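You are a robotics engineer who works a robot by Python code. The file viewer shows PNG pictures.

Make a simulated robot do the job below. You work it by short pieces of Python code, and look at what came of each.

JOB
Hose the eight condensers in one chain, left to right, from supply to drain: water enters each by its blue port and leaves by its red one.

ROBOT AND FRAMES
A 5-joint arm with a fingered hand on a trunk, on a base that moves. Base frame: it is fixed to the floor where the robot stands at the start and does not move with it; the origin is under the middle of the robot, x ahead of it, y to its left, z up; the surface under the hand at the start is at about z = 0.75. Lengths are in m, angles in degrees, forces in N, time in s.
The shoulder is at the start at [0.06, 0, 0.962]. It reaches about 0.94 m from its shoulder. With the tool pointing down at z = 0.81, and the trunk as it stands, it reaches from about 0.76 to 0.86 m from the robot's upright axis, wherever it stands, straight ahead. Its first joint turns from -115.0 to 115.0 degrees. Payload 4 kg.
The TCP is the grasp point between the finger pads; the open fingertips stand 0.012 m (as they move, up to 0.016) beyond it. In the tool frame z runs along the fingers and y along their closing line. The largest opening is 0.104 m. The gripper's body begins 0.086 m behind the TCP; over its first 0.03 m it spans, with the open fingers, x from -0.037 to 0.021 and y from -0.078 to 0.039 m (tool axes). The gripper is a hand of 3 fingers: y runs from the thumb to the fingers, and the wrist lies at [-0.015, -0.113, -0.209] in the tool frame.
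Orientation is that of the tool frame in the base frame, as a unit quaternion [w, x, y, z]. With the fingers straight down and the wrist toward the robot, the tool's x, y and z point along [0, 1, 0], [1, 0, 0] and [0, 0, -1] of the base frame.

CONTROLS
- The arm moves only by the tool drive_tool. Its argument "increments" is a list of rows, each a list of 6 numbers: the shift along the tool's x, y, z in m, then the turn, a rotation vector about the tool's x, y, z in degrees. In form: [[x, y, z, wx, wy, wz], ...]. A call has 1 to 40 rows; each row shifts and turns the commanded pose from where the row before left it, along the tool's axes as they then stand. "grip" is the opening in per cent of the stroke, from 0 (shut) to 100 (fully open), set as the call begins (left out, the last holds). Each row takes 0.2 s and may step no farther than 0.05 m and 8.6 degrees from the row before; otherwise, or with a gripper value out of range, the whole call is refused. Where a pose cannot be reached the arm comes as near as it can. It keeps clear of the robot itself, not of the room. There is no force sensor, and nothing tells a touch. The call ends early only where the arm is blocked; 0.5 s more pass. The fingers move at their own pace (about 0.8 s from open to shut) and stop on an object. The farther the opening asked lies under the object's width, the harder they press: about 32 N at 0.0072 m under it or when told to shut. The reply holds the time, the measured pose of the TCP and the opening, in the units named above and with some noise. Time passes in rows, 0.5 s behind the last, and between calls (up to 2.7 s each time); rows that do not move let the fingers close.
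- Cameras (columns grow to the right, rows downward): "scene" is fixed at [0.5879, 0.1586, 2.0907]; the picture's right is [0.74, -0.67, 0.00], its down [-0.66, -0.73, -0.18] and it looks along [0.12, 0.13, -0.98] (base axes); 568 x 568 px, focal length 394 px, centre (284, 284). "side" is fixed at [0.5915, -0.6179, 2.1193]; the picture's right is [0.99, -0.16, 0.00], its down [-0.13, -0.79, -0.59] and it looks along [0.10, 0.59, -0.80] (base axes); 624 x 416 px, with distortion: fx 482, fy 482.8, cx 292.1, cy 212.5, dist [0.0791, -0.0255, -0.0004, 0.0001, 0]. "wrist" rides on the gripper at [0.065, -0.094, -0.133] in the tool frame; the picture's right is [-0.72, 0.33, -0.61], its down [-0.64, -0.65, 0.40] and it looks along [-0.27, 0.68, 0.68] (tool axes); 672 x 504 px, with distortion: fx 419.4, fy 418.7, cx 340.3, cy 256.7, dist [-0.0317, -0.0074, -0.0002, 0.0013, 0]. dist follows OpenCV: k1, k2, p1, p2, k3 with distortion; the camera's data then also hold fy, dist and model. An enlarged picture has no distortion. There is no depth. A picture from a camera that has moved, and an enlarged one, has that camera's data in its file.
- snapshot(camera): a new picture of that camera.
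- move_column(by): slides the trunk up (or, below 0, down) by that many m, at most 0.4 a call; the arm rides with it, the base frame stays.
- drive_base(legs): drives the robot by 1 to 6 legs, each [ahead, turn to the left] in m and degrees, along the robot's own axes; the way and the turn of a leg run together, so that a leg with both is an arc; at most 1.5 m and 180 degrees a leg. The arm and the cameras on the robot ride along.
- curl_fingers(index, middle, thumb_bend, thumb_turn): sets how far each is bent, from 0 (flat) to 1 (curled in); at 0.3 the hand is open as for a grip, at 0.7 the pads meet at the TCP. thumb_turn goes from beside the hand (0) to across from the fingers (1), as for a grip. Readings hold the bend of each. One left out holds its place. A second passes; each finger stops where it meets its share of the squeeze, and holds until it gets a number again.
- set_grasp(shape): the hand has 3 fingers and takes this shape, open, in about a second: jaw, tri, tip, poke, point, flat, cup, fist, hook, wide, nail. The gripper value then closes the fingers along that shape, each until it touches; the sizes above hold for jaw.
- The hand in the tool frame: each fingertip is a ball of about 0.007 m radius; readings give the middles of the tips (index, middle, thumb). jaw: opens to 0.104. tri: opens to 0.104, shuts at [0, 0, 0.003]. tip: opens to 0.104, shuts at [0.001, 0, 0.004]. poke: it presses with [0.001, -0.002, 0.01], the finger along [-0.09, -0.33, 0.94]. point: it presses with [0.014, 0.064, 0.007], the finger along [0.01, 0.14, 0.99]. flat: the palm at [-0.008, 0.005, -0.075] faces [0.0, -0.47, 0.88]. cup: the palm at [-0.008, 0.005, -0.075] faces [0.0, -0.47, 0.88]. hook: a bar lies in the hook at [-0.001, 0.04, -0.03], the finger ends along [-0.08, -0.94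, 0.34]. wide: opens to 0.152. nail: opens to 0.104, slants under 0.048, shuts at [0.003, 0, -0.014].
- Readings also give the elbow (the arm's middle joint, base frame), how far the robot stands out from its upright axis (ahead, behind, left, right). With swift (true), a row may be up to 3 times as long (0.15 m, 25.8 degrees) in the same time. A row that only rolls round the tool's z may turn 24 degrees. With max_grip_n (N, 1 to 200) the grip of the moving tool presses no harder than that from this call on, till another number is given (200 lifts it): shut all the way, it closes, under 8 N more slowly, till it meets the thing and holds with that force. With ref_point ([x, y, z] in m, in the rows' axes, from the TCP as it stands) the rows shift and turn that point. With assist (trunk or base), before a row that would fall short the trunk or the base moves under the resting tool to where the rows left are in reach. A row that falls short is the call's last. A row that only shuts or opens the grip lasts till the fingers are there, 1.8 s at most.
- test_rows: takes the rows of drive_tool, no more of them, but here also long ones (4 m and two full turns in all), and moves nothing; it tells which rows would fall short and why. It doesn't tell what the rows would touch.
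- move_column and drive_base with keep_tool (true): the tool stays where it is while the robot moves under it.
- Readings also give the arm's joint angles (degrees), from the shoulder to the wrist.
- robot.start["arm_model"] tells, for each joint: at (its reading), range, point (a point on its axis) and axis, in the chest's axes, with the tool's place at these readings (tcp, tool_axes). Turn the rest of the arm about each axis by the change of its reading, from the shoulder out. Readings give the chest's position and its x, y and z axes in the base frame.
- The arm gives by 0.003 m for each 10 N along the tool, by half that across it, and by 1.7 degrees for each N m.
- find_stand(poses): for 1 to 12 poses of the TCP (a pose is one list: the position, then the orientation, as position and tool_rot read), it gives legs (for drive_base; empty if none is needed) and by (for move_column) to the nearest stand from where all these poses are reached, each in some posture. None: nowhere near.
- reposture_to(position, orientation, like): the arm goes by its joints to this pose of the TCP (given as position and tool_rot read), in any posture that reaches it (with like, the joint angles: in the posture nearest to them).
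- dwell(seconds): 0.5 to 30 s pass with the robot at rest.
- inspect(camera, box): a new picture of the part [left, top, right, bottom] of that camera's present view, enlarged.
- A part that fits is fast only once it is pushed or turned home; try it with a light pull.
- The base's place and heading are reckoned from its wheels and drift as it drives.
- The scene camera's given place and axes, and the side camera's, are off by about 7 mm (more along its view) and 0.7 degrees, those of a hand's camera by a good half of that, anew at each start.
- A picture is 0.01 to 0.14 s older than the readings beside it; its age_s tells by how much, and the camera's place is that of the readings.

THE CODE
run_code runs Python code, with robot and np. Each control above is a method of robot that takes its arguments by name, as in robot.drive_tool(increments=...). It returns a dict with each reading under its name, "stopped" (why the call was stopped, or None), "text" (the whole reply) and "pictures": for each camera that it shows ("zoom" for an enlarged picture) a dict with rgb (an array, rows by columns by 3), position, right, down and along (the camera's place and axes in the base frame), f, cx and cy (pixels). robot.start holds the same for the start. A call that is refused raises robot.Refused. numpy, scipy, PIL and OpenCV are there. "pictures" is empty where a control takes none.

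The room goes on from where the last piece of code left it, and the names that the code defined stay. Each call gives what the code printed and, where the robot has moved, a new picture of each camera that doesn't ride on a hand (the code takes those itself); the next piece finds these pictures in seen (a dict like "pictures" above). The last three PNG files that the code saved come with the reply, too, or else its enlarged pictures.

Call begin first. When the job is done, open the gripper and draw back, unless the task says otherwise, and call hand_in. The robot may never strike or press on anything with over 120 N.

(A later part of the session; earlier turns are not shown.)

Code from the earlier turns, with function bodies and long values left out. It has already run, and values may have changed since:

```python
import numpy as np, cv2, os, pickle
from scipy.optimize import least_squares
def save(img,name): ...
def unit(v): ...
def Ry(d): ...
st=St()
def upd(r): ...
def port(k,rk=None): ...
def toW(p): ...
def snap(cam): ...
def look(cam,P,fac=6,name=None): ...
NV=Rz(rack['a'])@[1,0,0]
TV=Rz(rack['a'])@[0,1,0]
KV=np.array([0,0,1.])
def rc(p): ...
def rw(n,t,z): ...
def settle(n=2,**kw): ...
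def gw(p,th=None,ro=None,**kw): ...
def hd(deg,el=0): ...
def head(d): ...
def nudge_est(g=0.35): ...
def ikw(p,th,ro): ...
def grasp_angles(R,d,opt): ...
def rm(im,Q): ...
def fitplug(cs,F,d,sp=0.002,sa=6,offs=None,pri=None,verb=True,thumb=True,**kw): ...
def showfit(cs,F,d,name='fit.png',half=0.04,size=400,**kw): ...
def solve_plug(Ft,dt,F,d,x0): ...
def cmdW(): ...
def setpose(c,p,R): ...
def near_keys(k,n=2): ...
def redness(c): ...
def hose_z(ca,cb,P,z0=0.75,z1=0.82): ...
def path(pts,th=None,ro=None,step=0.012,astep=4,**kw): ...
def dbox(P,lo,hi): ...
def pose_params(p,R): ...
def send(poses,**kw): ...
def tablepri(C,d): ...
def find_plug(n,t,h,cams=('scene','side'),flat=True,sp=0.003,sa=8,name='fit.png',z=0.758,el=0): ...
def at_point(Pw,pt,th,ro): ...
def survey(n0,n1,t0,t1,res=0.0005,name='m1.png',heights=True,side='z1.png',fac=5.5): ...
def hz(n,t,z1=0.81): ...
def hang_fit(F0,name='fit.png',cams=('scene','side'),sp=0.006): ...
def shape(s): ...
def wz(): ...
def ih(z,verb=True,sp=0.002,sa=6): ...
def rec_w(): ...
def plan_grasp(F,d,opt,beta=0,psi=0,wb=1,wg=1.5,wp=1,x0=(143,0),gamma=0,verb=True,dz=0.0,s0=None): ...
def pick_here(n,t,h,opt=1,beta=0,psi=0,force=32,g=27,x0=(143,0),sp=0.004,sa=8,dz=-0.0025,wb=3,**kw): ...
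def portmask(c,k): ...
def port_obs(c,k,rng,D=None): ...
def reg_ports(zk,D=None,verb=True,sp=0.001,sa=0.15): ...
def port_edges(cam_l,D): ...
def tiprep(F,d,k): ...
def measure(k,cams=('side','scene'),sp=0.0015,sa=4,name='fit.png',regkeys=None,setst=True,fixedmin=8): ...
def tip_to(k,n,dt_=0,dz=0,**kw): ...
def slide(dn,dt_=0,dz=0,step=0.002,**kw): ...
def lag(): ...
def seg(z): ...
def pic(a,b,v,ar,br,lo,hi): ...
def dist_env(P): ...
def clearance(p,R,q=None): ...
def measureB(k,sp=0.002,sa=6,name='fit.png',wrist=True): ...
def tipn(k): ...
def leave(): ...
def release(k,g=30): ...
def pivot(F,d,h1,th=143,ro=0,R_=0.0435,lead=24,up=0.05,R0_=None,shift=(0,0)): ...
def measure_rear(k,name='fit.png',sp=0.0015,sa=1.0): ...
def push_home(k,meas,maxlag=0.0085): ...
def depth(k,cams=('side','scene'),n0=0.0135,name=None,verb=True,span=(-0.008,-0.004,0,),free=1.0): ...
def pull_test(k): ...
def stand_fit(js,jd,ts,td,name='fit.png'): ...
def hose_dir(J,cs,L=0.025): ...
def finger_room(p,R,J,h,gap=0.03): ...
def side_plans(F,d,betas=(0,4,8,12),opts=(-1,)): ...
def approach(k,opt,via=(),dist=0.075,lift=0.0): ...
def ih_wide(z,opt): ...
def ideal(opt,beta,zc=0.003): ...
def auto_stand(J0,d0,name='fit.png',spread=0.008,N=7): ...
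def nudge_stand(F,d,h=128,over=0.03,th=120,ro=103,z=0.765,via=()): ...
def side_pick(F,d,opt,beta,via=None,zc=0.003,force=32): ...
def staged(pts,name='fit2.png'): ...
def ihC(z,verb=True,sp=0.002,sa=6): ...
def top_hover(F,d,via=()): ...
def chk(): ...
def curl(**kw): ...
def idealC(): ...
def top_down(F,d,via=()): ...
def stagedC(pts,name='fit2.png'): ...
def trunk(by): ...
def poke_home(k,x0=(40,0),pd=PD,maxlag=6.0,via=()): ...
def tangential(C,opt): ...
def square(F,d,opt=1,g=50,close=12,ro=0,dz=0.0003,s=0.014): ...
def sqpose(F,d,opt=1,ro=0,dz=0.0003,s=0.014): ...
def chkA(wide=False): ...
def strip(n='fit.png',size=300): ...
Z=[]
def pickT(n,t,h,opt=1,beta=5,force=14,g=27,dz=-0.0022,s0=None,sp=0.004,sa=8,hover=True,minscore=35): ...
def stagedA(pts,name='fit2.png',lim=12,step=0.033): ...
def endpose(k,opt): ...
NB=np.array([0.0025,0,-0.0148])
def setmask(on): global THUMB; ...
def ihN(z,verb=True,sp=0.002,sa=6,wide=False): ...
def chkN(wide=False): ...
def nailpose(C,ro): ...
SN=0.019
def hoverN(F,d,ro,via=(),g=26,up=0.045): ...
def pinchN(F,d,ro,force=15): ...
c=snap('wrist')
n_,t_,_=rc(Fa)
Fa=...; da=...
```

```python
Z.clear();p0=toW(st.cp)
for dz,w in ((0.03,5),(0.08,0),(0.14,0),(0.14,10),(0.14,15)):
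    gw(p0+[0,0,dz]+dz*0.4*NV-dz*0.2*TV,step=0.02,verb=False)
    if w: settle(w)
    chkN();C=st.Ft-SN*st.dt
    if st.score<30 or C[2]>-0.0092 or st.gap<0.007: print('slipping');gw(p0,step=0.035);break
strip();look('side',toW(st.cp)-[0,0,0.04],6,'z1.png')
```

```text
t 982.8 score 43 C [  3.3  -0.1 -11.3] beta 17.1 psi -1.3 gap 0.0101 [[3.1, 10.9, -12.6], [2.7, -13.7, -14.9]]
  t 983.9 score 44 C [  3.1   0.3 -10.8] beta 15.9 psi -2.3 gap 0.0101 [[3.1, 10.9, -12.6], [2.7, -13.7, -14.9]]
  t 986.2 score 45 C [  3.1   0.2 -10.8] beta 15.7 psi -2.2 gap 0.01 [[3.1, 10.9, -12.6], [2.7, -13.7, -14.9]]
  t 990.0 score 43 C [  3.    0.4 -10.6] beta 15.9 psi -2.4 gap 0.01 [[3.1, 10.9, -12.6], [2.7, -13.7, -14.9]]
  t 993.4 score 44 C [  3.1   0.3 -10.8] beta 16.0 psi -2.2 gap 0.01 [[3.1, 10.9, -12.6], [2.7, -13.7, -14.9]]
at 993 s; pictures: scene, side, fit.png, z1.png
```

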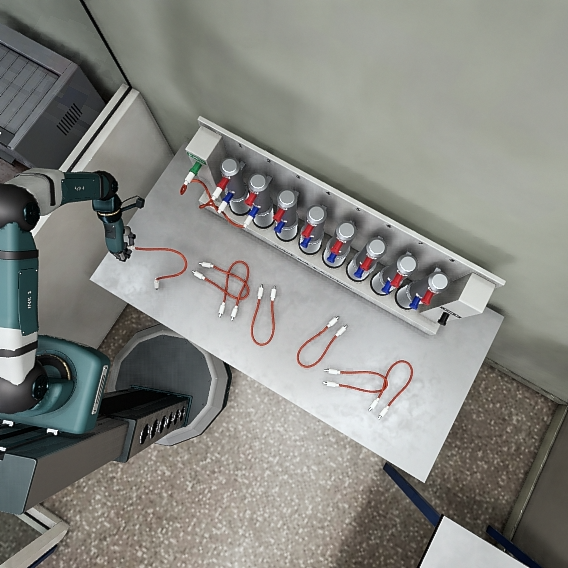

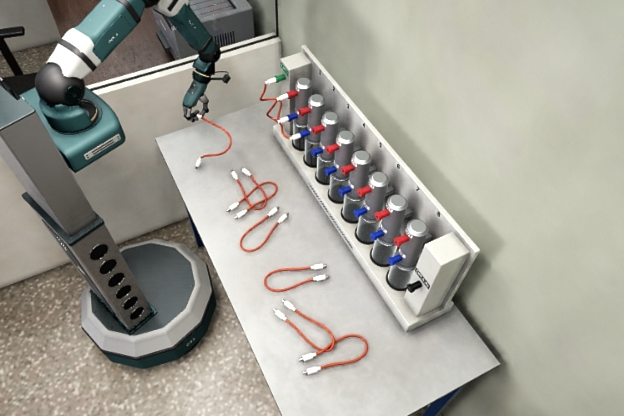

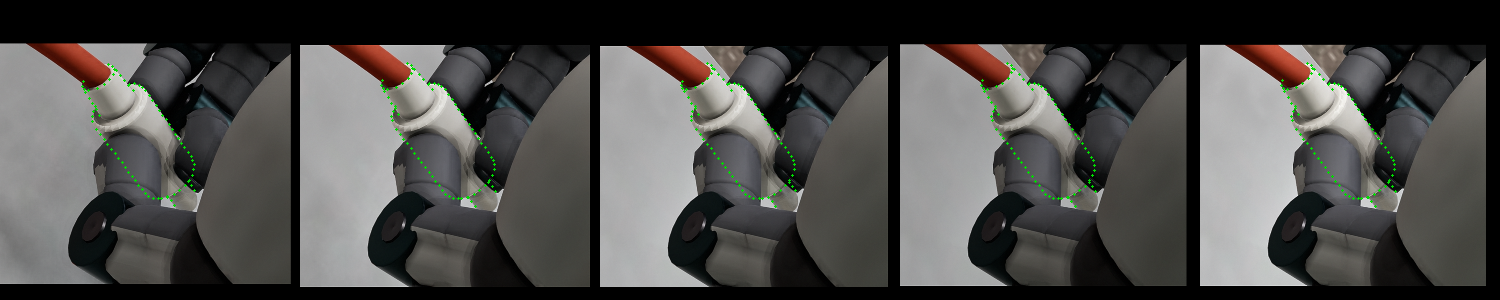

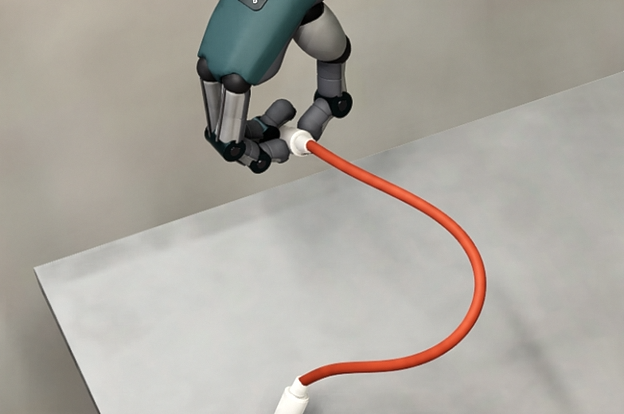

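```python
def stagedN(pts,name='fit2.png',lim=12,step=0.022):
    Z.clear();d0=st.dt.copy();ok=True
    for w_ in pts:
        path(w_ if isinstance(w_,list) else [w_],step=step,astep=6);chkN()
        if np.degrees(np.arccos(min(1,d0@st.dt)))>lim or st.score<20 or st.gap<0.006: print('drifting');ok=False;break
    strip(name);st.Ftm=st.Ft.copy();return ok
k='b3';endpose(k,-1)
p_,th_,ro_,q_,ok=solve_plug(st.Ft,st.dt,port(k)-0.06*NV,NV,(170,-110));print(th_,ro_,q_.round())
ok=stagedN([(rw(-0.22,0.06,1.08),195,-150),(rw(-0.15,-0.12,1.09),178,-130),(p_-0.04*NV+0.10*KV,th_,ro_),(p_,th_,ro_)])
if ok: F,d=measureB(k,wrist=False)
look('side',rw(-0.1,-0.25,0.88),3.5,'z1.png')
```

```text
end 168 -119 [38. 66. 67. 35.] True (0.0112, 'hand[-28, -56, -98]', 'r3')
167.96806812843948 -121.32694477432148 [  40.   57.    0.   86.    0.   25. -121.]
  t 995.7 score 36 C [ 3.3  0.1 -9.4] beta 6.0 psi -5.9 gap 0.0101 [[3.3, 11.7, -11.6], [3.2, -13.4, -15.9]]
  t 999.5 score 36 C [ 2.6  0.8 -6.8] beta -5.1 psi -6.9 gap 0.0096 [[3.3, 11.7, -11.6], [2.5, -12.4, -15.9]]
drifting
at 1001 s; pictures: scene, side, fit2.png, z1.png
```

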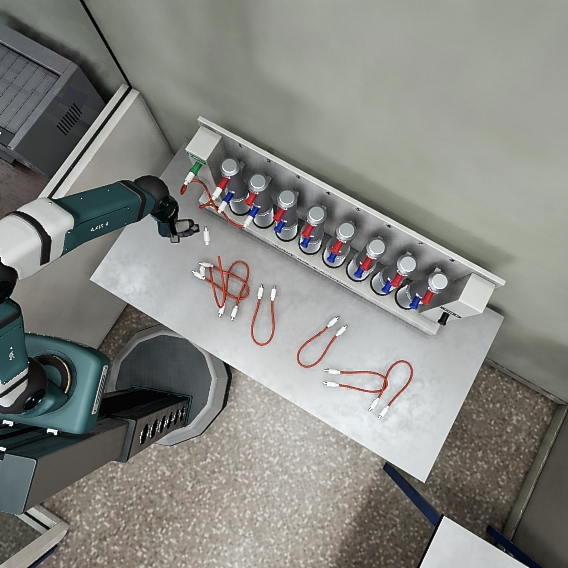

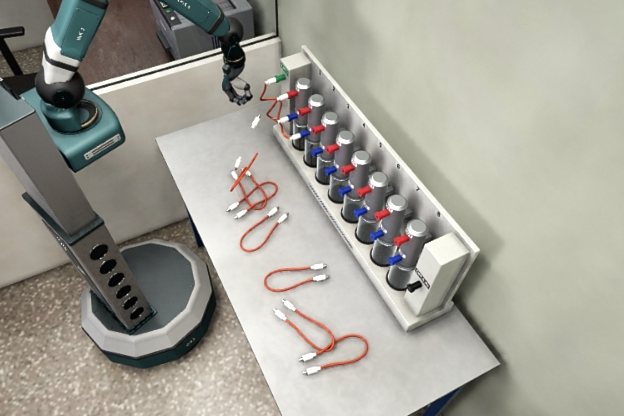

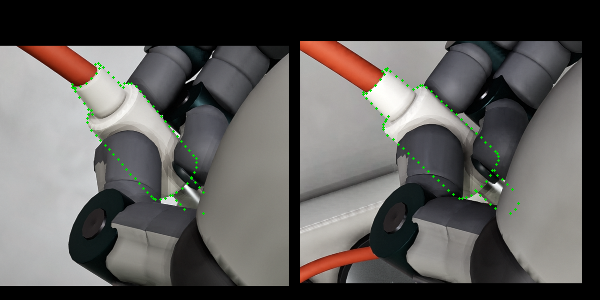

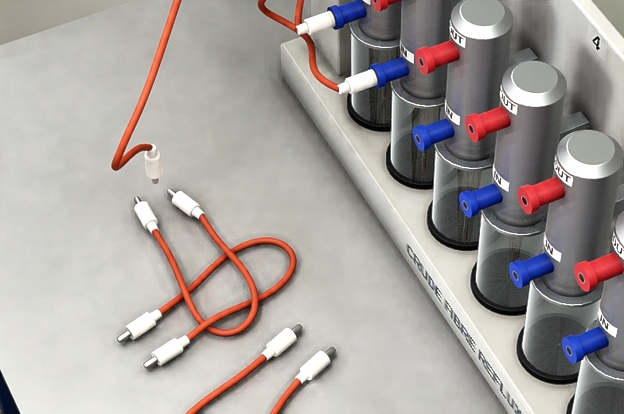

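```python
upd(robot.dwell(seconds=2));setmask(True)
gw(rw(-0.2,0.12,1.1),175,-60,step=0.03,verb=False);shape('jaw');settle(2,grip=30)
survey(-0.42,0.02,-0.42,0.15,res=0.0006)
for kk in ('sup','b1','r1','b2'): depth(kk,span=(0,))
```

```text
depth sup score 148 tip (n,t,z) [13.7  0.1 -0. ] rear (t,z) [ 0.3 -1.7] dir [-0.2  1.9] lag [1.5 0.8 1.3] [ 0.1 -0.1 -0.2]
  depth b1 score 132 tip (n,t,z) [13.9  0.2 -0.2] rear (t,z) [ 0.1 -0.1] dir [ 0.1 -0.1] lag [1.5 0.8 1.3] [ 0.1 -0.1 -0.2]
  depth r1 score 162 tip (n,t,z) [14.1  0.1 -0.1] rear (t,z) [ 0.5 -1.6] dir [-0.5  1.7] lag [1.5 0.8 1.3] [ 0.1 -0.1 -0.2]
  depth b2 score 133 tip (n,t,z) [14.1  0.1 -0.2] rear (t,z) [-0.3  0.1] dir [ 0.4 -0.3] lag [1.5 0.8 1.3] [ 0.1 -0.1 -0.2]
at 1009 s; pictures: scene, side, m1.png, z1.png
```

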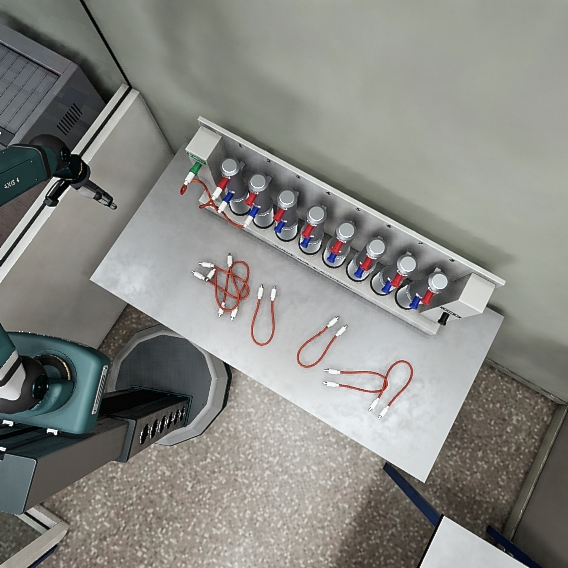

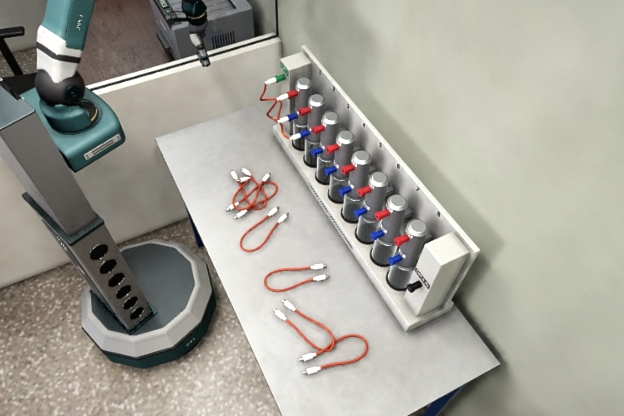

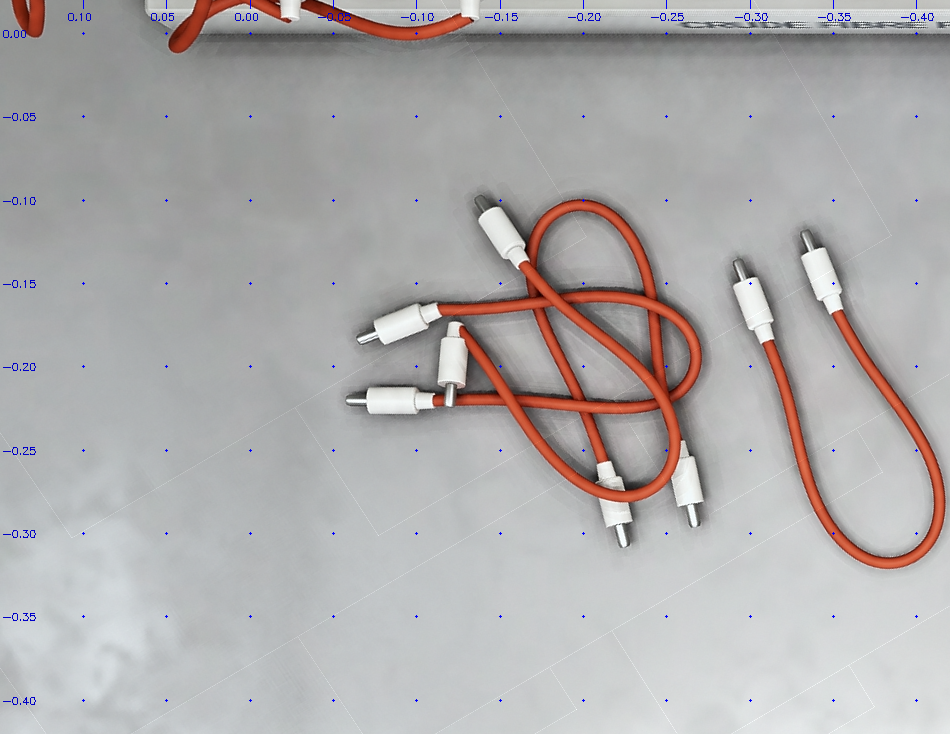

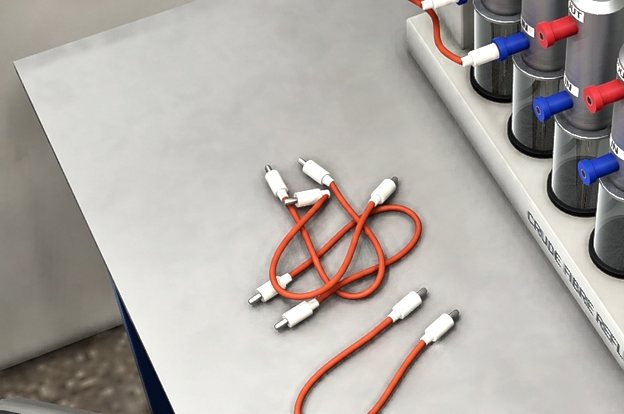

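```python
gw(rw(-0.2,0.1,1.0),150,0,step=0.03,verb=False)
curl(index=0.62,middle=0.0,thumb_bend=0.70,thumb_turn=1.0)
for tt in (0.96,0.92,0.88): curl(thumb_turn=tt)
curl(middle=0.1,thumb_bend=0.62);curl(middle=0.2)
Fa,da=find_plug(-0.131,-0.338,19,sp=0.004,name='fit.png')
Fb,db=find_plug(-0.147,-0.297,16,sp=0.004,name='fit2.png')
for b in (40,45,50):
    dt=np.array([np.cos(np.radians(b)),0,np.sin(np.radians(b))]);Ft=np.array([0.004,0.005,0.0035])+0.015*dt
    p_,th_,ro_,q_,ok=solve_plug(Ft,dt,Fa,da,(122,80));R=ikw(p_,th_,ro_)[0];print(b,round(th_),round(ro_),q_.round(),ok,'gamma',np.degrees(np.arcsin(R[2,1])).round(1),clearance(p_,R,q_))
dt=unit([-0.12,-0.15,1]);Ft=np.array([0.002,0.007,0.004])+0.016*dt
for x0 in ((130,140),(50,40)):
    p_,th_,ro_,q_,ok=solve_plug(Ft,dt,port('b3'),NV,x0);R=ikw(p_,th_,ro_)[0];print(round(th_),round(ro_),q_.round(),ok,clearance(p_,R,q_))
```

```text
curl {'index': 0.62, 'middle': 0.0, 'thumb_bend': 0.7, 'thumb_turn': 1.0} [0.62, 0.29, 0.7, 1.0] [[5.8, 17.3, 3.7], [-10.7, 59.9, 5.2], [0.0, -7.1, 2.8]] gap 0.0106 None
   curl {'thumb_turn': 0.96} [0.62, 0.07, 0.72, 0.99] [[5.8, 17.3, 3.7], [-9.5, 95.7, -12.8], [5.8, -7.8, 3.0]] gap 0.01 None
   curl {'thumb_turn': 0.92} [0.62, 0.01, 0.72, 0.96] [[5.8, 17.3, 3.7], [-10.0, 104.4, -18.5], [10.3, -7.9, 2.8]] gap 0.0101 None
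   curl {'thumb_turn': 0.88} [0.62, 0.01, 0.74, 0.93] [[5.8, 17.3, 3.7], [-9.3, 105.8, -19.3], [13.6, -7.9, 2.8]] gap 0.0116 None
   curl {'middle': 0.1, 'thumb_bend': 0.62} [0.62, 0.1, 0.49, 0.92] [[5.8, 17.3, 3.7], [-11.0, 92.8, -8.5], [15.8, -19.9, 2.9]] gap 0.0234 None
   curl {'middle': 0.2} [0.62, 0.2, 0.5, 0.92] [[5.8, 17.3, 3.7], [-10.6, 77.1, -0.1], [15.8, -19.9, 2.9]] gap 0.0236 None
  scene score 86 off 0.3 mm depth 6.9 mm, in-view angle 0.1
  side score 95 off 0.3 mm depth 2.3 mm, in-view angle -0.0
plug [-0.1317 -0.3378  0.758 ] (np.float64(21.7), np.float64(-0.1))
  scene score 86 off 0.3 mm depth 7.3 mm, in-view angle 0.1
  side score 95 off 0.2 mm depth 3.9 mm, in-view angle -0.1
plug [-0.1492 -0.2972  0.758 ] (np.float64(20.6), np.float64(0.0))
40 110 40 [ 55.  96.   0.  89.   0. -74.  40.] True gamma 21.5 (-0.0005, 'hand[-8, -30, -14]', 'table')
45 88 30 [ 55. 111.   0.  72.   0. -94.  30.] False gamma 45.4 (-0.0189, 'wrist', 'table')
50 88 34 [ 55. 111.   0.  71.   0. -94.  34.] False gamma 42.5 (-0.0204, 'wrist', 'table')
132 161 [ 40.  60.   0. 103.   0. -31. 161.] True (0.0386, 'hand[-8, -30, -14]', 'b3')
49 43 [  44.  112.    0.   47.    0. -110.   43.] True (0.0031, 'hand[-42, -150, -224]', 'table')
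at 1018 s; pictures: scene, side, fit.png, fit2.png
```

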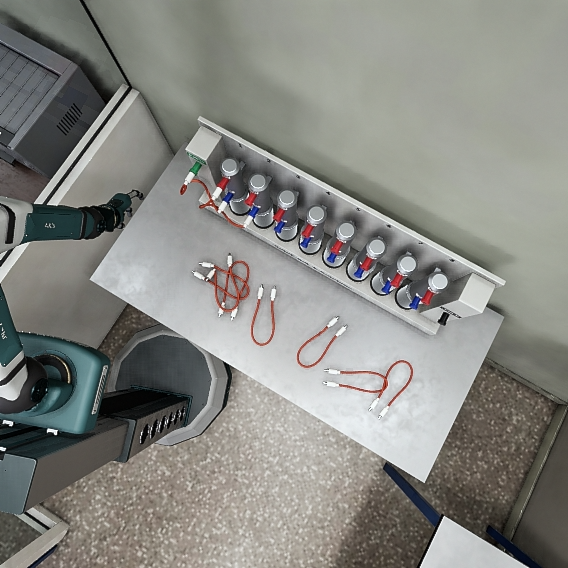

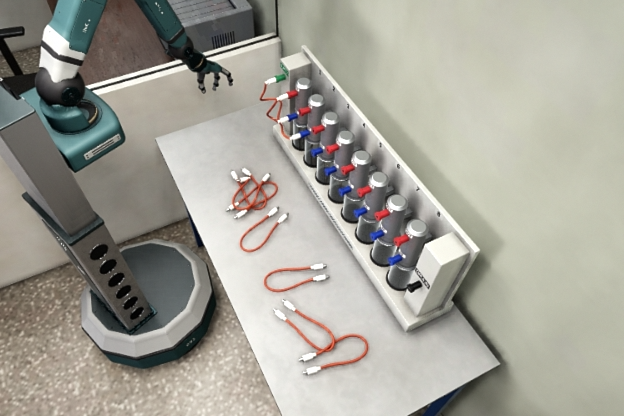

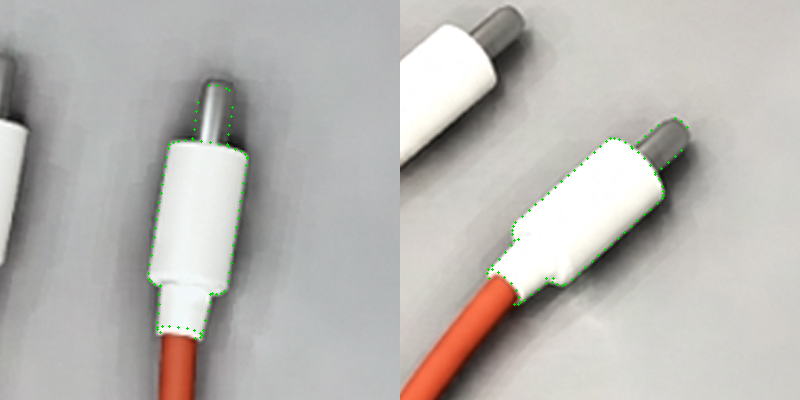

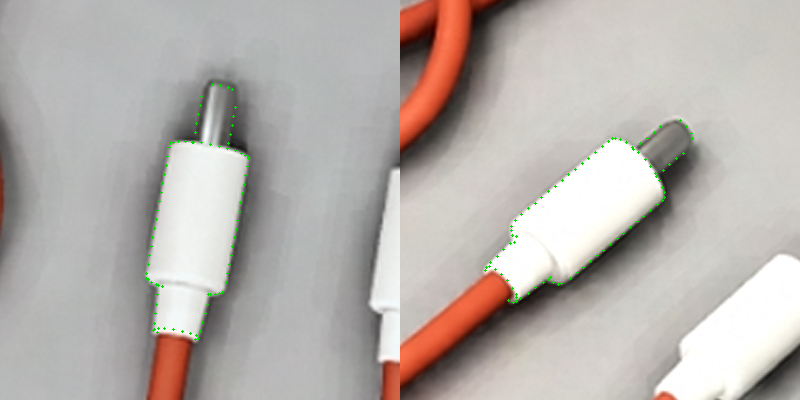

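```python
SG=0.0145;PG=np.array([0.0048,0.0045,0.0035])
def slantpose(F,d,beta=45,opt=1,up=0.002,x0=None,wb=0.25):
    C=F-SG*d+up*KV
    def f(x):
        R=ikw(at_point(C,PG,*x),*x)[0];dt=R.T@d
        return [wb*(np.degrees(np.arcsin(dt[2]))-beta),2*np.degrees(np.arcsin(R[2,1])),np.degrees(np.arcsin(dt[1]))+3]
    s=least_squares(f,x0 or (125,70*opt));th,ro=s.x;p=at_point(C,PG,th,ro);R,q,ok=ikw(p,th,ro);dt=R.T@d
    print('slant th %.0f ro %.0f'%(th,ro),'beta %.1f psi %.1f gamma %.1f'%tuple(np.degrees(np.arcsin([dt[2],dt[1],R[2,1]]))),q[[0,1,3,5]].round(),ok,clearance(p,R,q))
    if not ok: raise ValueError('no pose')
    return p,th,ro
def bdeg(dt): return np.degrees(np.arctan2(dt[2],dt[0]))
def ihG(z,betas=(0,),verb=True,sp=0.002,sa=6):
    z['wmin']=75;p,R=z['tool'];best=None;C0=st.Ft-SG*st.dt
    def pr(C,d):
        Ct=(C-(SG-0.012)*d-p)@R;return (((Ct-[0.003,0.006,0.004])/0.005)**2).sum(1)
    for db in betas:
        dt=Ry(-db)@st.dt;F,d=fitplug([z],p+R@(C0+SG*dt),R@dt,sp,sa,verb=False,thumb=False,pri=pr)
        if best is None or st.score>best[0]: best=(st.score,F,d)
    st.score,F,d=best;z['fit']=(F,d);Ft,dt=R.T@(F-p),R.T@d;C=Ft-SG*dt
    if verb: print('  t %.1f score %.0f C'%(z.get('t',0),st.score),(C*1e3).round(1),'beta %.1f psi %.1f'%(bdeg(dt),np.degrees(np.arcsin(dt[1]))),z.get('tips3'))
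    return Ft,dt
def recG():
    z=rec_w();z['tips3']=(st.tips*1e3).round(1).tolist();return z
def chkG(betas=(0,)):
    z=recG();st.Ft,st.dt=ihG(z,betas);Z.append(z)
print(bdeg(Ry(-10)@np.array([1,0,1.])))
settle(1,max_grip_n=25)
curl(index=0.55,middle=0.0,thumb_bend=0.62,thumb_turn=0.975)
p,th,ro=slantpose(Fa,da)
path([(rw(-0.17,-0.15,0.98),140,30),(p+[0,0,0.12],th,ro),p+[0,0,0.035]],step=0.025,astep=7);settle(1);nudge_est(0.4)
setmask(False);n_,t_,_=rc(Fa);Fa,da=find_plug(n_,t_,head(da)[0],('wrist',),sp=0.003,sa=5)
c=snap('wrist');save(c['rgb'],'w.png');look('side',p+[0,0,0.03],5,'z1.png');print((st.tips*1e3).round(1))
```

```text
55.0
   curl {'index': 0.55, 'middle': 0.0, 'thumb_bend': 0.62, 'thumb_turn': 0.975} [0.55, 0.0, 0.49, 0.99] [[6.4, 25.9, 3.9], [-10.8, 107.2, -19.1], [3.9, -19.4, 2.9]] gap 0.0305 None
slant th 131 ro 49 beta 34.5 psi -3.9 gamma 0.1 [ 55.  84.  94. -47.] True (0.0161, 'hand[-8, -30, -14]', 'table')
  wrist score 34 off 0.1 mm depth 0.6 mm, in-view angle 0.0
plug [-0.1325 -0.3392  0.7579] (np.float64(21.7), np.float64(-0.0))
[[  6.4  25.9   3.9]
 [-10.8 107.2 -19.1]
 [  3.9 -19.4   2.9]]
at 1025 s; pictures: scene, side, fit.png, w.png, z1.png
```

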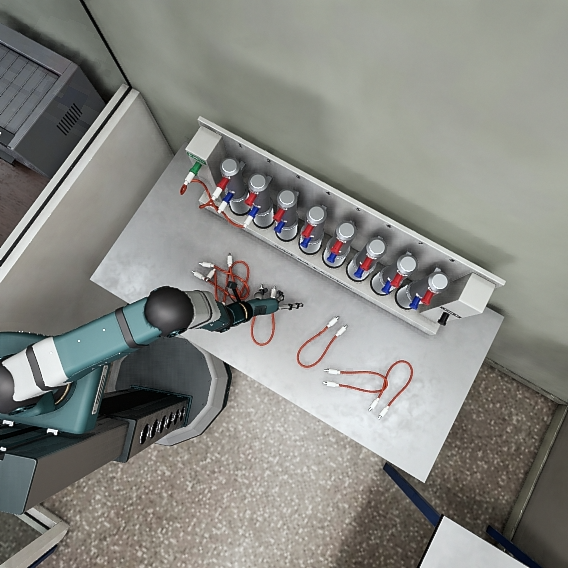

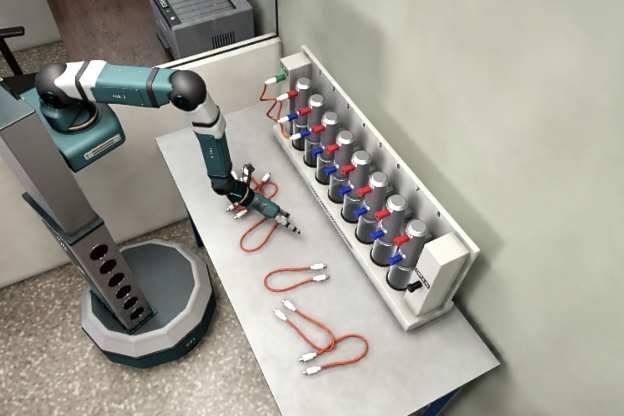

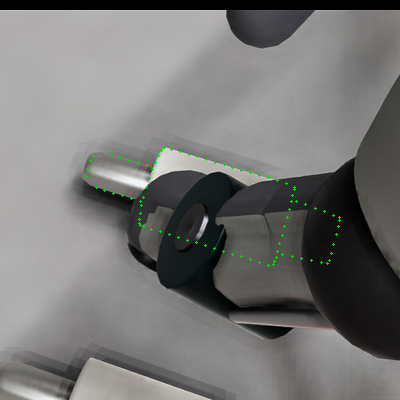

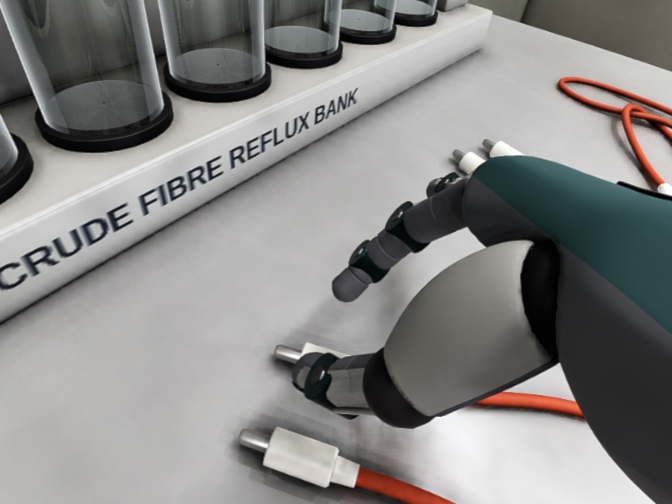

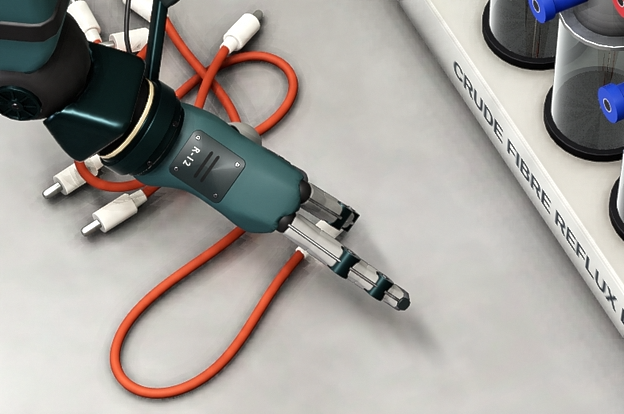

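```python
p,th,ro=slantpose(Fa,da,beta=47,wb=0.8)
gw(p+[0,0,0.02],th,ro,step=0.01,verb=False);gw(p,step=0.005,verb=False);print(lag())
pc,Rc_=cmdW();st.Ft,st.dt=Rc_.T@(Fa-pc),Rc_.T@da;Z.clear();chkG()
R=Z[-1]['tool'][1];C=st.Ft-SG*st.dt;print('plug minus pinch point, world up %.1f, y %.1f, along %.1f'%((R@(C-PG))[2]*1e3,(C-PG)[1]*1e3,(C-PG)@st.dt*1e3))
strip(size=400);look('side',p+[0,0,0.02],7,'z1.png')
```

```text
slant th 126 ro 56 beta 41.5 psi -8.7 gamma 0.6 [ 56.  88.  93. -55.] True (0.0129, 'hand[-8, -30, -14]', 'table')
(array([0. , 0.4, 0.3]), array([ 0.2, -0.2,  0.1]))
  t 1027.7 score 103 C [3.4 4.  4.3] beta 43.5 psi -7.3 [[6.4, 25.9, 3.9], [-10.8, 107.2, -19.1], [3.9, -19.4, 2.9]]
plug minus pinch point, world up -1.5, y -0.5, along -0.4
at 1028 s; pictures: scene, side, fit.png, z1.png
```

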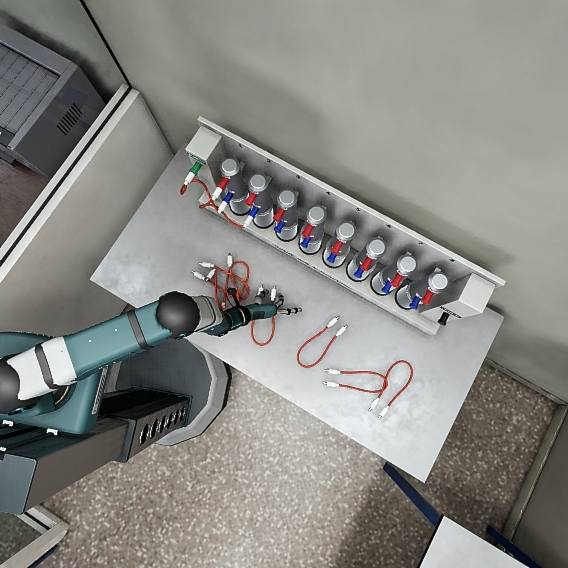

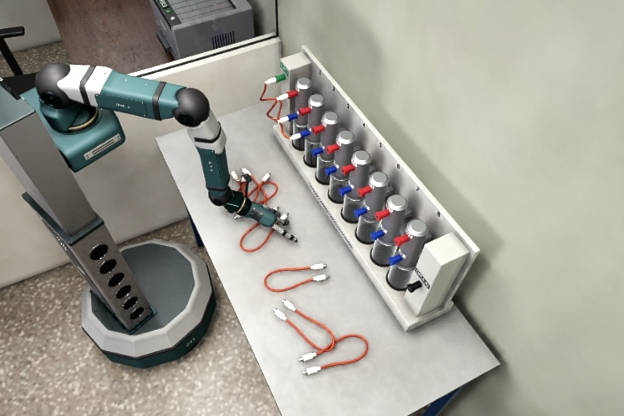

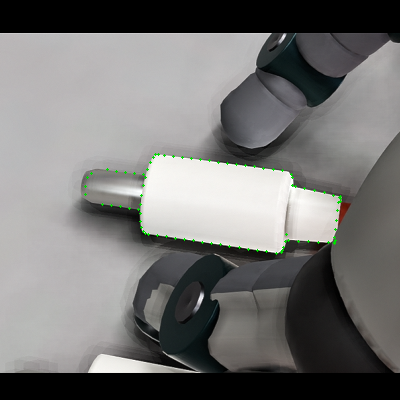

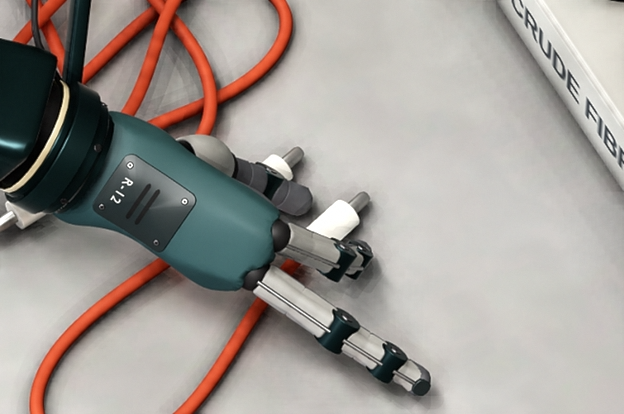

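```python
Z.clear();raw=[]
curl(index=0.62,thumb_bend=0.695);raw.append(recG())
gw(p+[0,0,0.028],step=0.014,verb=False);raw.append(recG())
curl(middle=0.68);raw.append(recG())
settle(2);raw.append(recG())
curl(index=0.66,thumb_bend=0.73);raw.append(recG())
settle(6);raw.append(recG())
for z in raw: st.Ft,st.dt=ihG(z,(0,12,24,36,-12));Z.append(z)
strip();look('side',toW(st.cp)+[0,0,0.0],9,'z1.png')
```

```text
curl {'index': 0.62, 'thumb_bend': 0.695} [0.63, 0.0, 0.71, 0.98] [[3.6, 16.9, 2.7], [-10.8, 107.2, -19.1], [5.6, -8.8, 3.5]] gap 0.0109 None
   curl {'middle': 0.68} [0.62, 0.35, 0.73, 0.99] [[6.4, 17.9, 3.6], [-13.6, 48.6, 9.6], [6.4, -4.1, 0.5]] gap 0.0065 None
   curl {'index': 0.66, 'thumb_bend': 0.73} [0.66, 0.68, 0.72, 1.0] [[5.3, 12.5, 3.8], [-11.7, 9.9, 3.8], [4.9, -2.9, 1.9]] gap 0.0003 None
  t 1029.7 score 60 C [3.2 4.  4.5] beta 43.0 psi 4.9 [[3.6, 16.9, 2.7], [-10.8, 107.2, -19.1], [5.6, -8.8, 3.5]]
  t 1030.8 score 5 C [2.1 1.5 5.4] beta 55.8 psi 1.1 [[7.6, 16.8, 4.4], [-10.8, 107.2, -19.1], [3.7, -4.1, 0.4]]
  t 1032.1 score 14 C [-1.9 -4.1  8.6] beta 47.1 psi 0.5 [[6.4, 17.9, 3.6], [-13.6, 48.6, 9.6], [6.4, -4.1, 0.5]]
  t 1032.8 score 29 C [-3.  -4.1  7.4] beta 75.1 psi 15.3 [[6.4, 17.9, 3.6], [-10.7, 11.4, 5.1], [6.4, -4.1, 0.5]]
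  t 1033.7 score 25 C [-2.1 -4.8  6.7] beta 88.7 psi 20.9 [[5.3, 12.5, 3.8], [-11.7, 9.9, 3.8], [4.9, -2.9, 1.9]]
  t 1035.0 score 25 C [-3.4 -4.4  6.2] beta 90.8 psi 21.5 [[5.3, 12.5, 3.8], [-11.7, 9.9, 3.8], [4.9, -2.9, 1.9]]
at 1035 s; pictures: scene, side, fit.png, z1.png
```

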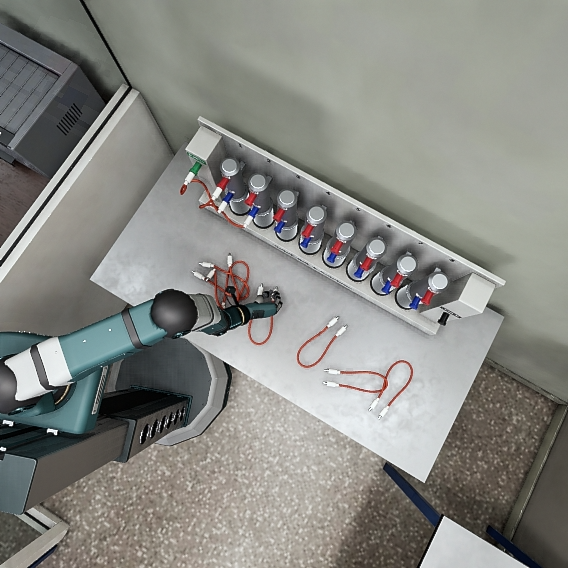

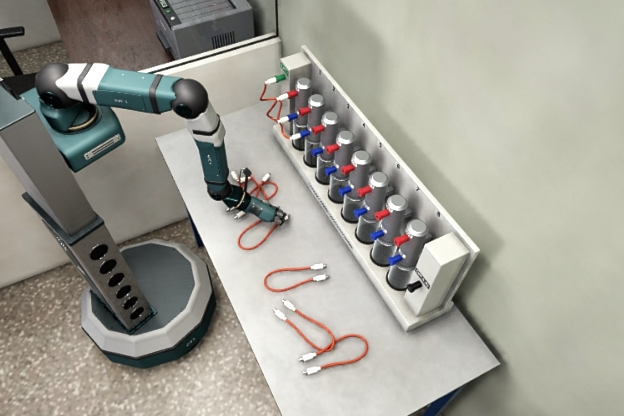

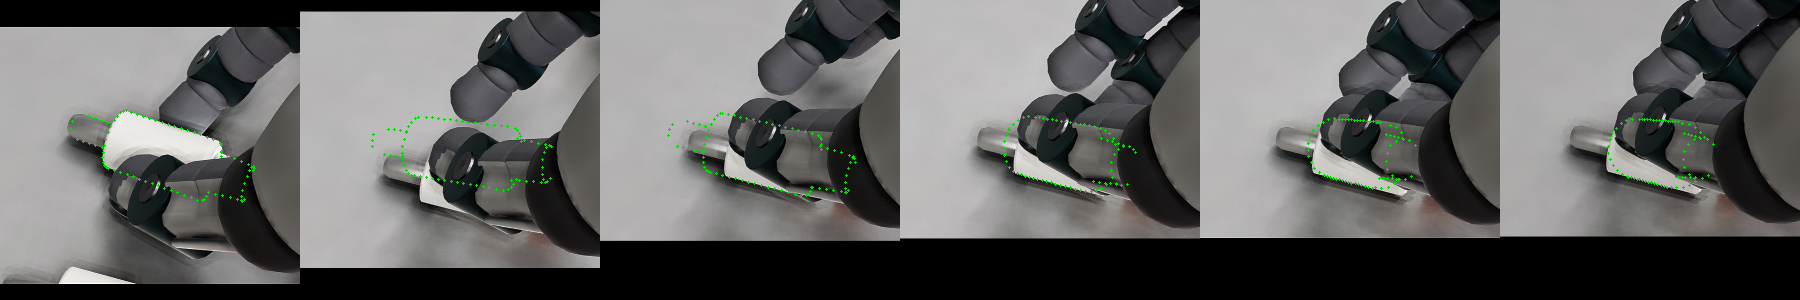

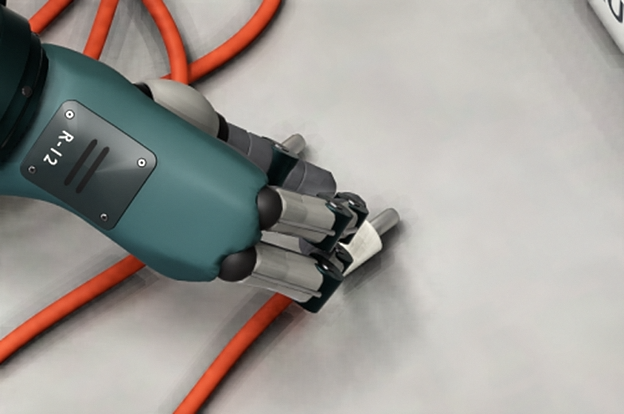

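```python
def measureA(k,name='fit.png',sp=0.001,sa=3):
    pc,Rc_=cmdW();F=pc+Rc_@st.Ft;d=Rc_@st.dt;off=st.Ft-st.Ftm
    zw=look('wrist',F,3.2);zw['wmin']=75;setpose(zw,pc+Rc_@off,Rc_);fx=[look(c,F-0.015*d,7) for c in ('side','scene')]
    Fw,dw=fitplug([zw],F,d,sp*1.3,sa*1.3,verb=False);sw=st.score
    F,d=fitplug(fx+[zw],Fw,dw,sp,sa*0.6,offs=[0,0,0.0004],verb=False)
    if name: save(np.hstack([showfit([c],F,d,None,half=0.036,size=420) for c in [zw]+fx]),name)
    st.Ft,st.dt=Rc_.T@(F-pc),Rc_.T@d;st.Ftm=st.Ft-off;dt=st.dt;C=st.Ftm-0.0152*dt;st.F,st.d,st.sw=F,d,sw
    print('t %.1f score %.0f/%.0f'%(st.r['clock'],sw,st.score),tiprep(F,d,k),'| C',(C*1e3).round(1),'beta %.1f psi %.1f'%(np.degrees(np.arcsin(dt[2])),np.degrees(np.arcsin(dt[1]))),'gap',st.gap)
    return F,d
def gripT(n,t,h,opt=1,beta=7,dz=-0.0022,s0=None,sp=0.004,sa=8,minscore=35,x0=(143,0),g=27):
    shape('jaw');setmask(True)
    C=rw(n,t,0.825)-0.013*hd(h);R=ikw(C,143,0)[0];gw(C+0.016*R[:,1]-0.008*R[:,0],143,0,step=0.025,verb=False,grip=g,max_grip_n=15);settle(1);nudge_est(0.3)
    F,d=find_plug(n,t,h,('wrist',),sp=sp,sa=sa)
    if st.scores[0]<minscore: raise ValueError('poor fit')
    s0=s0 or (-0.0123 if opt>0 else -0.0166)
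    # hand tilt beta about its own x, whatever the plug's heading
    x=tangential(F+s0*d,opt)
    for i in range(3):
        gp,gth,gro=plan_grasp(F+s0*d-s0*x,x,opt,beta=beta,wb=3,wp=0.01,dz=dz,s0=s0,verb=False,x0=x0);R=ikw(gp,gth,gro)[0];x=unit(R[:,0]*opt*[1,1,0])
    ps=np.degrees(np.arctan2((R.T@d)[1],(R.T@d)[0]*opt));g=max(g,22+0.42*abs(ps));print('pick th %.0f ro %.0f psi %.0f open %.0f'%(gth,gro,ps,g));st.gp=gp
    gw(gp+[0,0,0.025],gth,gro,step=0.015,verb=False,grip=g);l0=lag()[0][2];gw(gp+[0,0,0.003],step=0.006,verb=False);l1=lag()[0][2]
    if l1-l0>1.8: gw(gp+[0,0,0.03],step=0.01);raise ValueError(f'landed on something {l0} {l1}')
    if abs(ps)>12: settle(2,grip=15,max_grip_n=10)
    gw(gp-[0,0,max(0,l1)*1e-3*0.7],step=0.003,verb=False)
    settle(3,grip=0,max_grip_n=15);print('lag',l0,l1,lag()[0])
    st.Ft,st.dt=ideal(opt,beta);Z.clear();chkA(True);strip()
curl(index=0.55,middle=0.55,thumb_bend=0.58);slide(0,0,0.06,step=0.02)
gripT(-0.132,-0.339,21.7)
```

```text
curl {'index': 0.55, 'middle': 0.55, 'thumb_bend': 0.58} [0.55, 0.55, 0.58, 0.99] [[5.7, 25.9, 3.8], [-11.6, 26.1, 3.7], [3.0, -24.8, 3.3]] gap 0.0365 None
  wrist score 95 off 0.0 mm depth -0.0 mm, in-view angle -0.0
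plug [-0.1312 -0.3449  0.758 ] (np.float64(15.4), np.float64(0.1))
pick th 142 ro 12 psi 32 open 35
lag 0.8 0.7 [0.4 1.4 1.7]
  wide score 50 C [-5.1 -1.7  4.1] beta 7.4 psi 9.1
      gap 0.0141 [[4.9, 12.2, 4.4], [-10.4, 11.3, 2.9], [-0.6, -14.3, 2.4]]
at 1047 s; pictures: scene, side, fit.png
```

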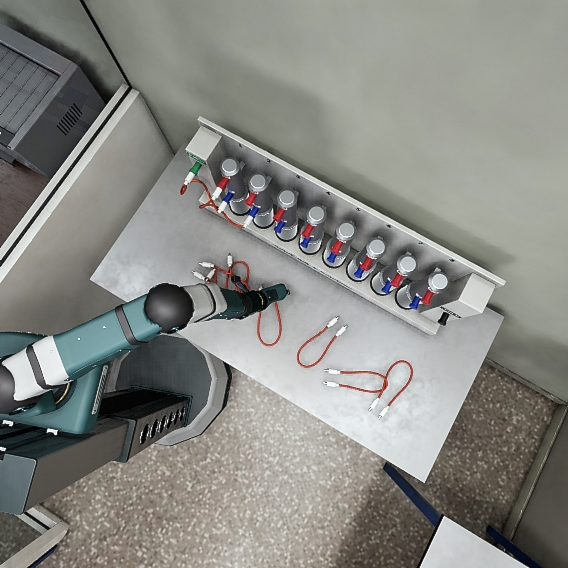

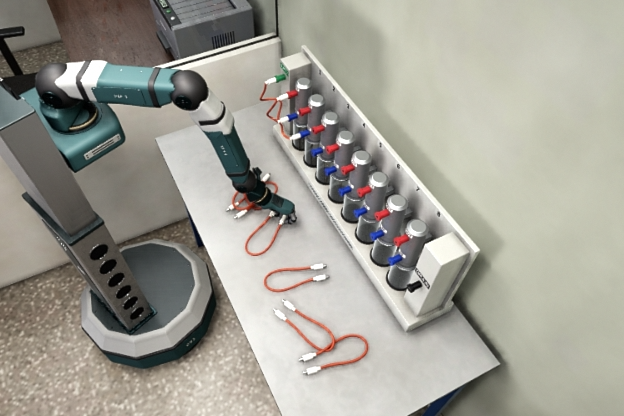

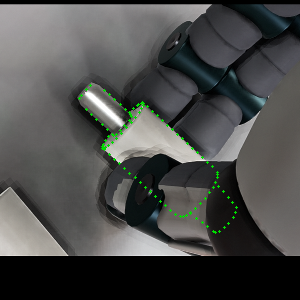

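```python
def idx_pos():
    o=np.sign(st.dt[0]);tip=np.array([0.0058 if o>0 else -0.011,0.012,0.0037]);return float((tip-st.Ft)@st.dt)
def regrip(target=-0.0058):
    e=target-idx_pos();print('front finger at %.1f, shift %.1f'%(idx_pos()*1e3,e*1e3))
    if abs(e)<0.0013: return True
    pc,Rc_=cmdW();d=Rc_@st.dt;d[2]=0
    settle(1,grip=18);gw(pc+e*unit(d)+[0,0,0.0015],step=0.004,verb=False);slide(0,0,-0.0015);settle(3,grip=0,max_grip_n=15)
    st.Ft=st.Ft-e*st.dt;chkA(True);strip();e=target-idx_pos();print('front finger at %.1f'%(idx_pos()*1e3));return abs(e)<0.0018
def toBlue(k,regk,vias=(),lead=0.036):
    p0=toW(st.cp);gw(p0+[0,0,0.012],step=0.012,verb=False);settle(1,grip=0,max_grip_n=32)
    p_,th_,ro_,q_,ok=solve_plug(st.Ft,st.dt,port(k)-(lead+0.014)*NV,NV,(180,85))
    if not ok: raise ValueError('reach')
    mid=(p0*0.6+p_*0.4-0.02*NV+[0,0,0.02],st.cth*0.65+th_*0.35,st.cro*0.7+ro_*0.3)
    Z.clear();path(list(vias)+[mid,(p_-0.012*NV,th_,ro_),p_],step=0.025,astep=7.5);chkA();st.Ftm=st.Ft.copy()
    if st.score<25 or st.gap<0.005: strip();raise ValueError('lost?')
    ok,c=endpose(k,1)
    if not ok or c<-0.002: strip();raise ValueError('end pose bad')
    measure(k,regkeys=[regk],name=None)
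    if st.sw<25: raise ValueError('poor measure')
    tip_to(k,-0.004,step=0.012);measureA(k,name='fit2.png')
def enter(k,meas):
    e=st.F+0.014*st.d-port(k);n0=e@NV
    if np.hypot(e@TV,e[2])>0.0007 or np.degrees(np.arccos(st.d@NV))>2.5: tip_to(k,-0.0015,step=0.004);n0=-0.0015
    slide(0.0075-n0,step=0.0035);meas(k);n,lat=tipn(k);print('   lag',*lag())
    return n>0.004 and lat<0.002
k='b3'
if regrip():
    endpose(k,1);toBlue(k,'r3');print(enter(k,lambda k:measureA(k,name='fit.png')))
```

```text
front finger at -2.4, shift -3.4
  wide score 59 C [-3.3 -2.1  4. ] beta 5.5 psi 9.8
      gap 0.0131 [[5.9, 12.1, 2.7], [-11.5, 9.7, 2.7], [-0.1, -15.0, 3.0]]
front finger at -3.9
at 1051 s; pictures: scene, side, fit.png
```

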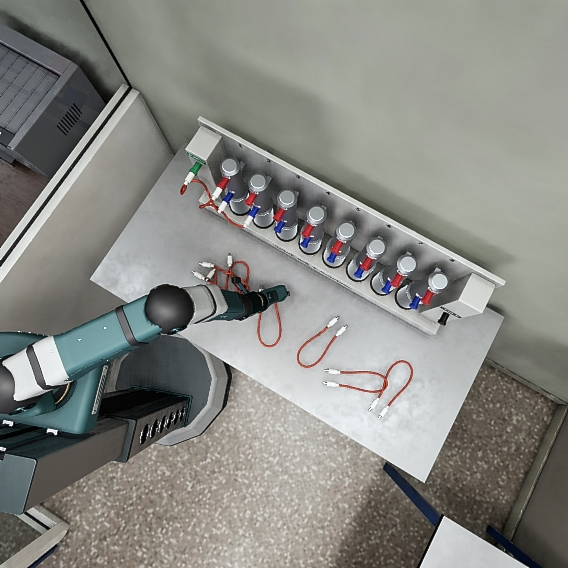

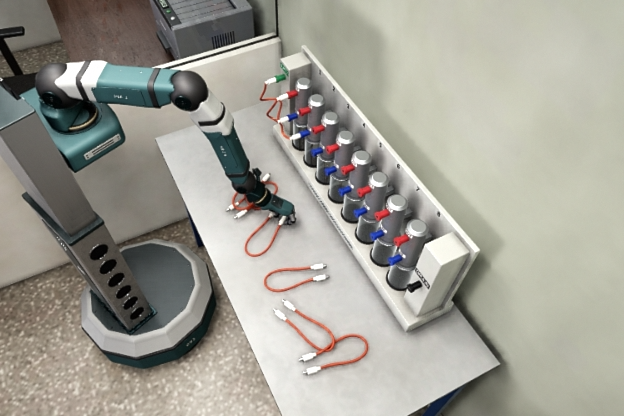

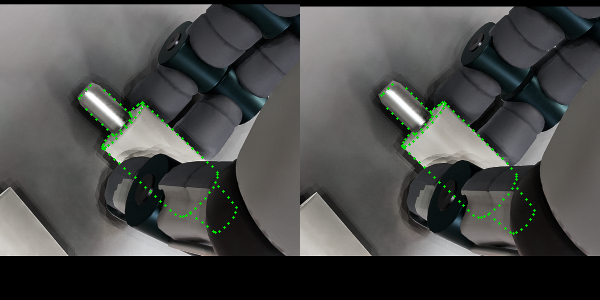

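```python
endpose(k,1);toBlue(k,'r3');print(enter(k,lambda k:measureA(k,name='fit.png')))
```

```text
end 169 61 [44. 66. 64. 38.] True (0.0071, 'thumbbase', 'r3')
  t 1055.4 score 37 C [-4.8 -1.3  6.8] beta 5.2 psi 8.3 tips [[10.0, 2.8], [8.6, 3.2], [-12.8, 2.0]]
      gap 0.008 [[4.5, 10.0, 2.8], [-13.1, 8.6, 3.2], [-0.7, -12.8, 2.0]]
end 170 62 [44. 67. 62. 41.] True (0.004, 'thumbbase', 'r3')
Traceback (most recent call last):
  File "code54", line 41, in reg_ports
    obs=[(z,port_obs(z,k,rng,D)) for z,ks in zk for k in ks];obs=[o for o in obs if len(o[1][0])>=8]
            ~~~~~~~~^^^^^^^^^^^
  File "code54", line 27, in port_obs
    D=D or PD;P0=port(k);X,Tn,Ou=port_edges(BR.T@(c['position']-P0),D);W=P0+X@BR.T
                                 ~~~~~~~~~~^^^^^^^^^^^^^^^^^^^^^^^^^^^
  File "code55", line 5, in port_edges
    X,Tn,Ou=_pe0(cam_l-[0.0004,0,0],D);return X+[0.0004,0,0],Tn,Ou
            ~~~~^^^^^^^^^^^^^^^^^^^^^^
  File "code54", line 16, in port_edges
    for s0,s1,r,key in [(0.0007,D['lf']-0.0007,D['rf'],'rf'),(D['lf']+0.002,0.024,D['rb'],'rb')]:
                                ~^^^^^^
IndexError: only integers, slices (`:`), ellipsis (`...`), numpy.newaxis (`None`) and integer or boolean arrays are valid indices
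at 1057 s; pictures: scene, side, 1578_zoom.png, 1579_zoom.png, 1580_zoom.png
```

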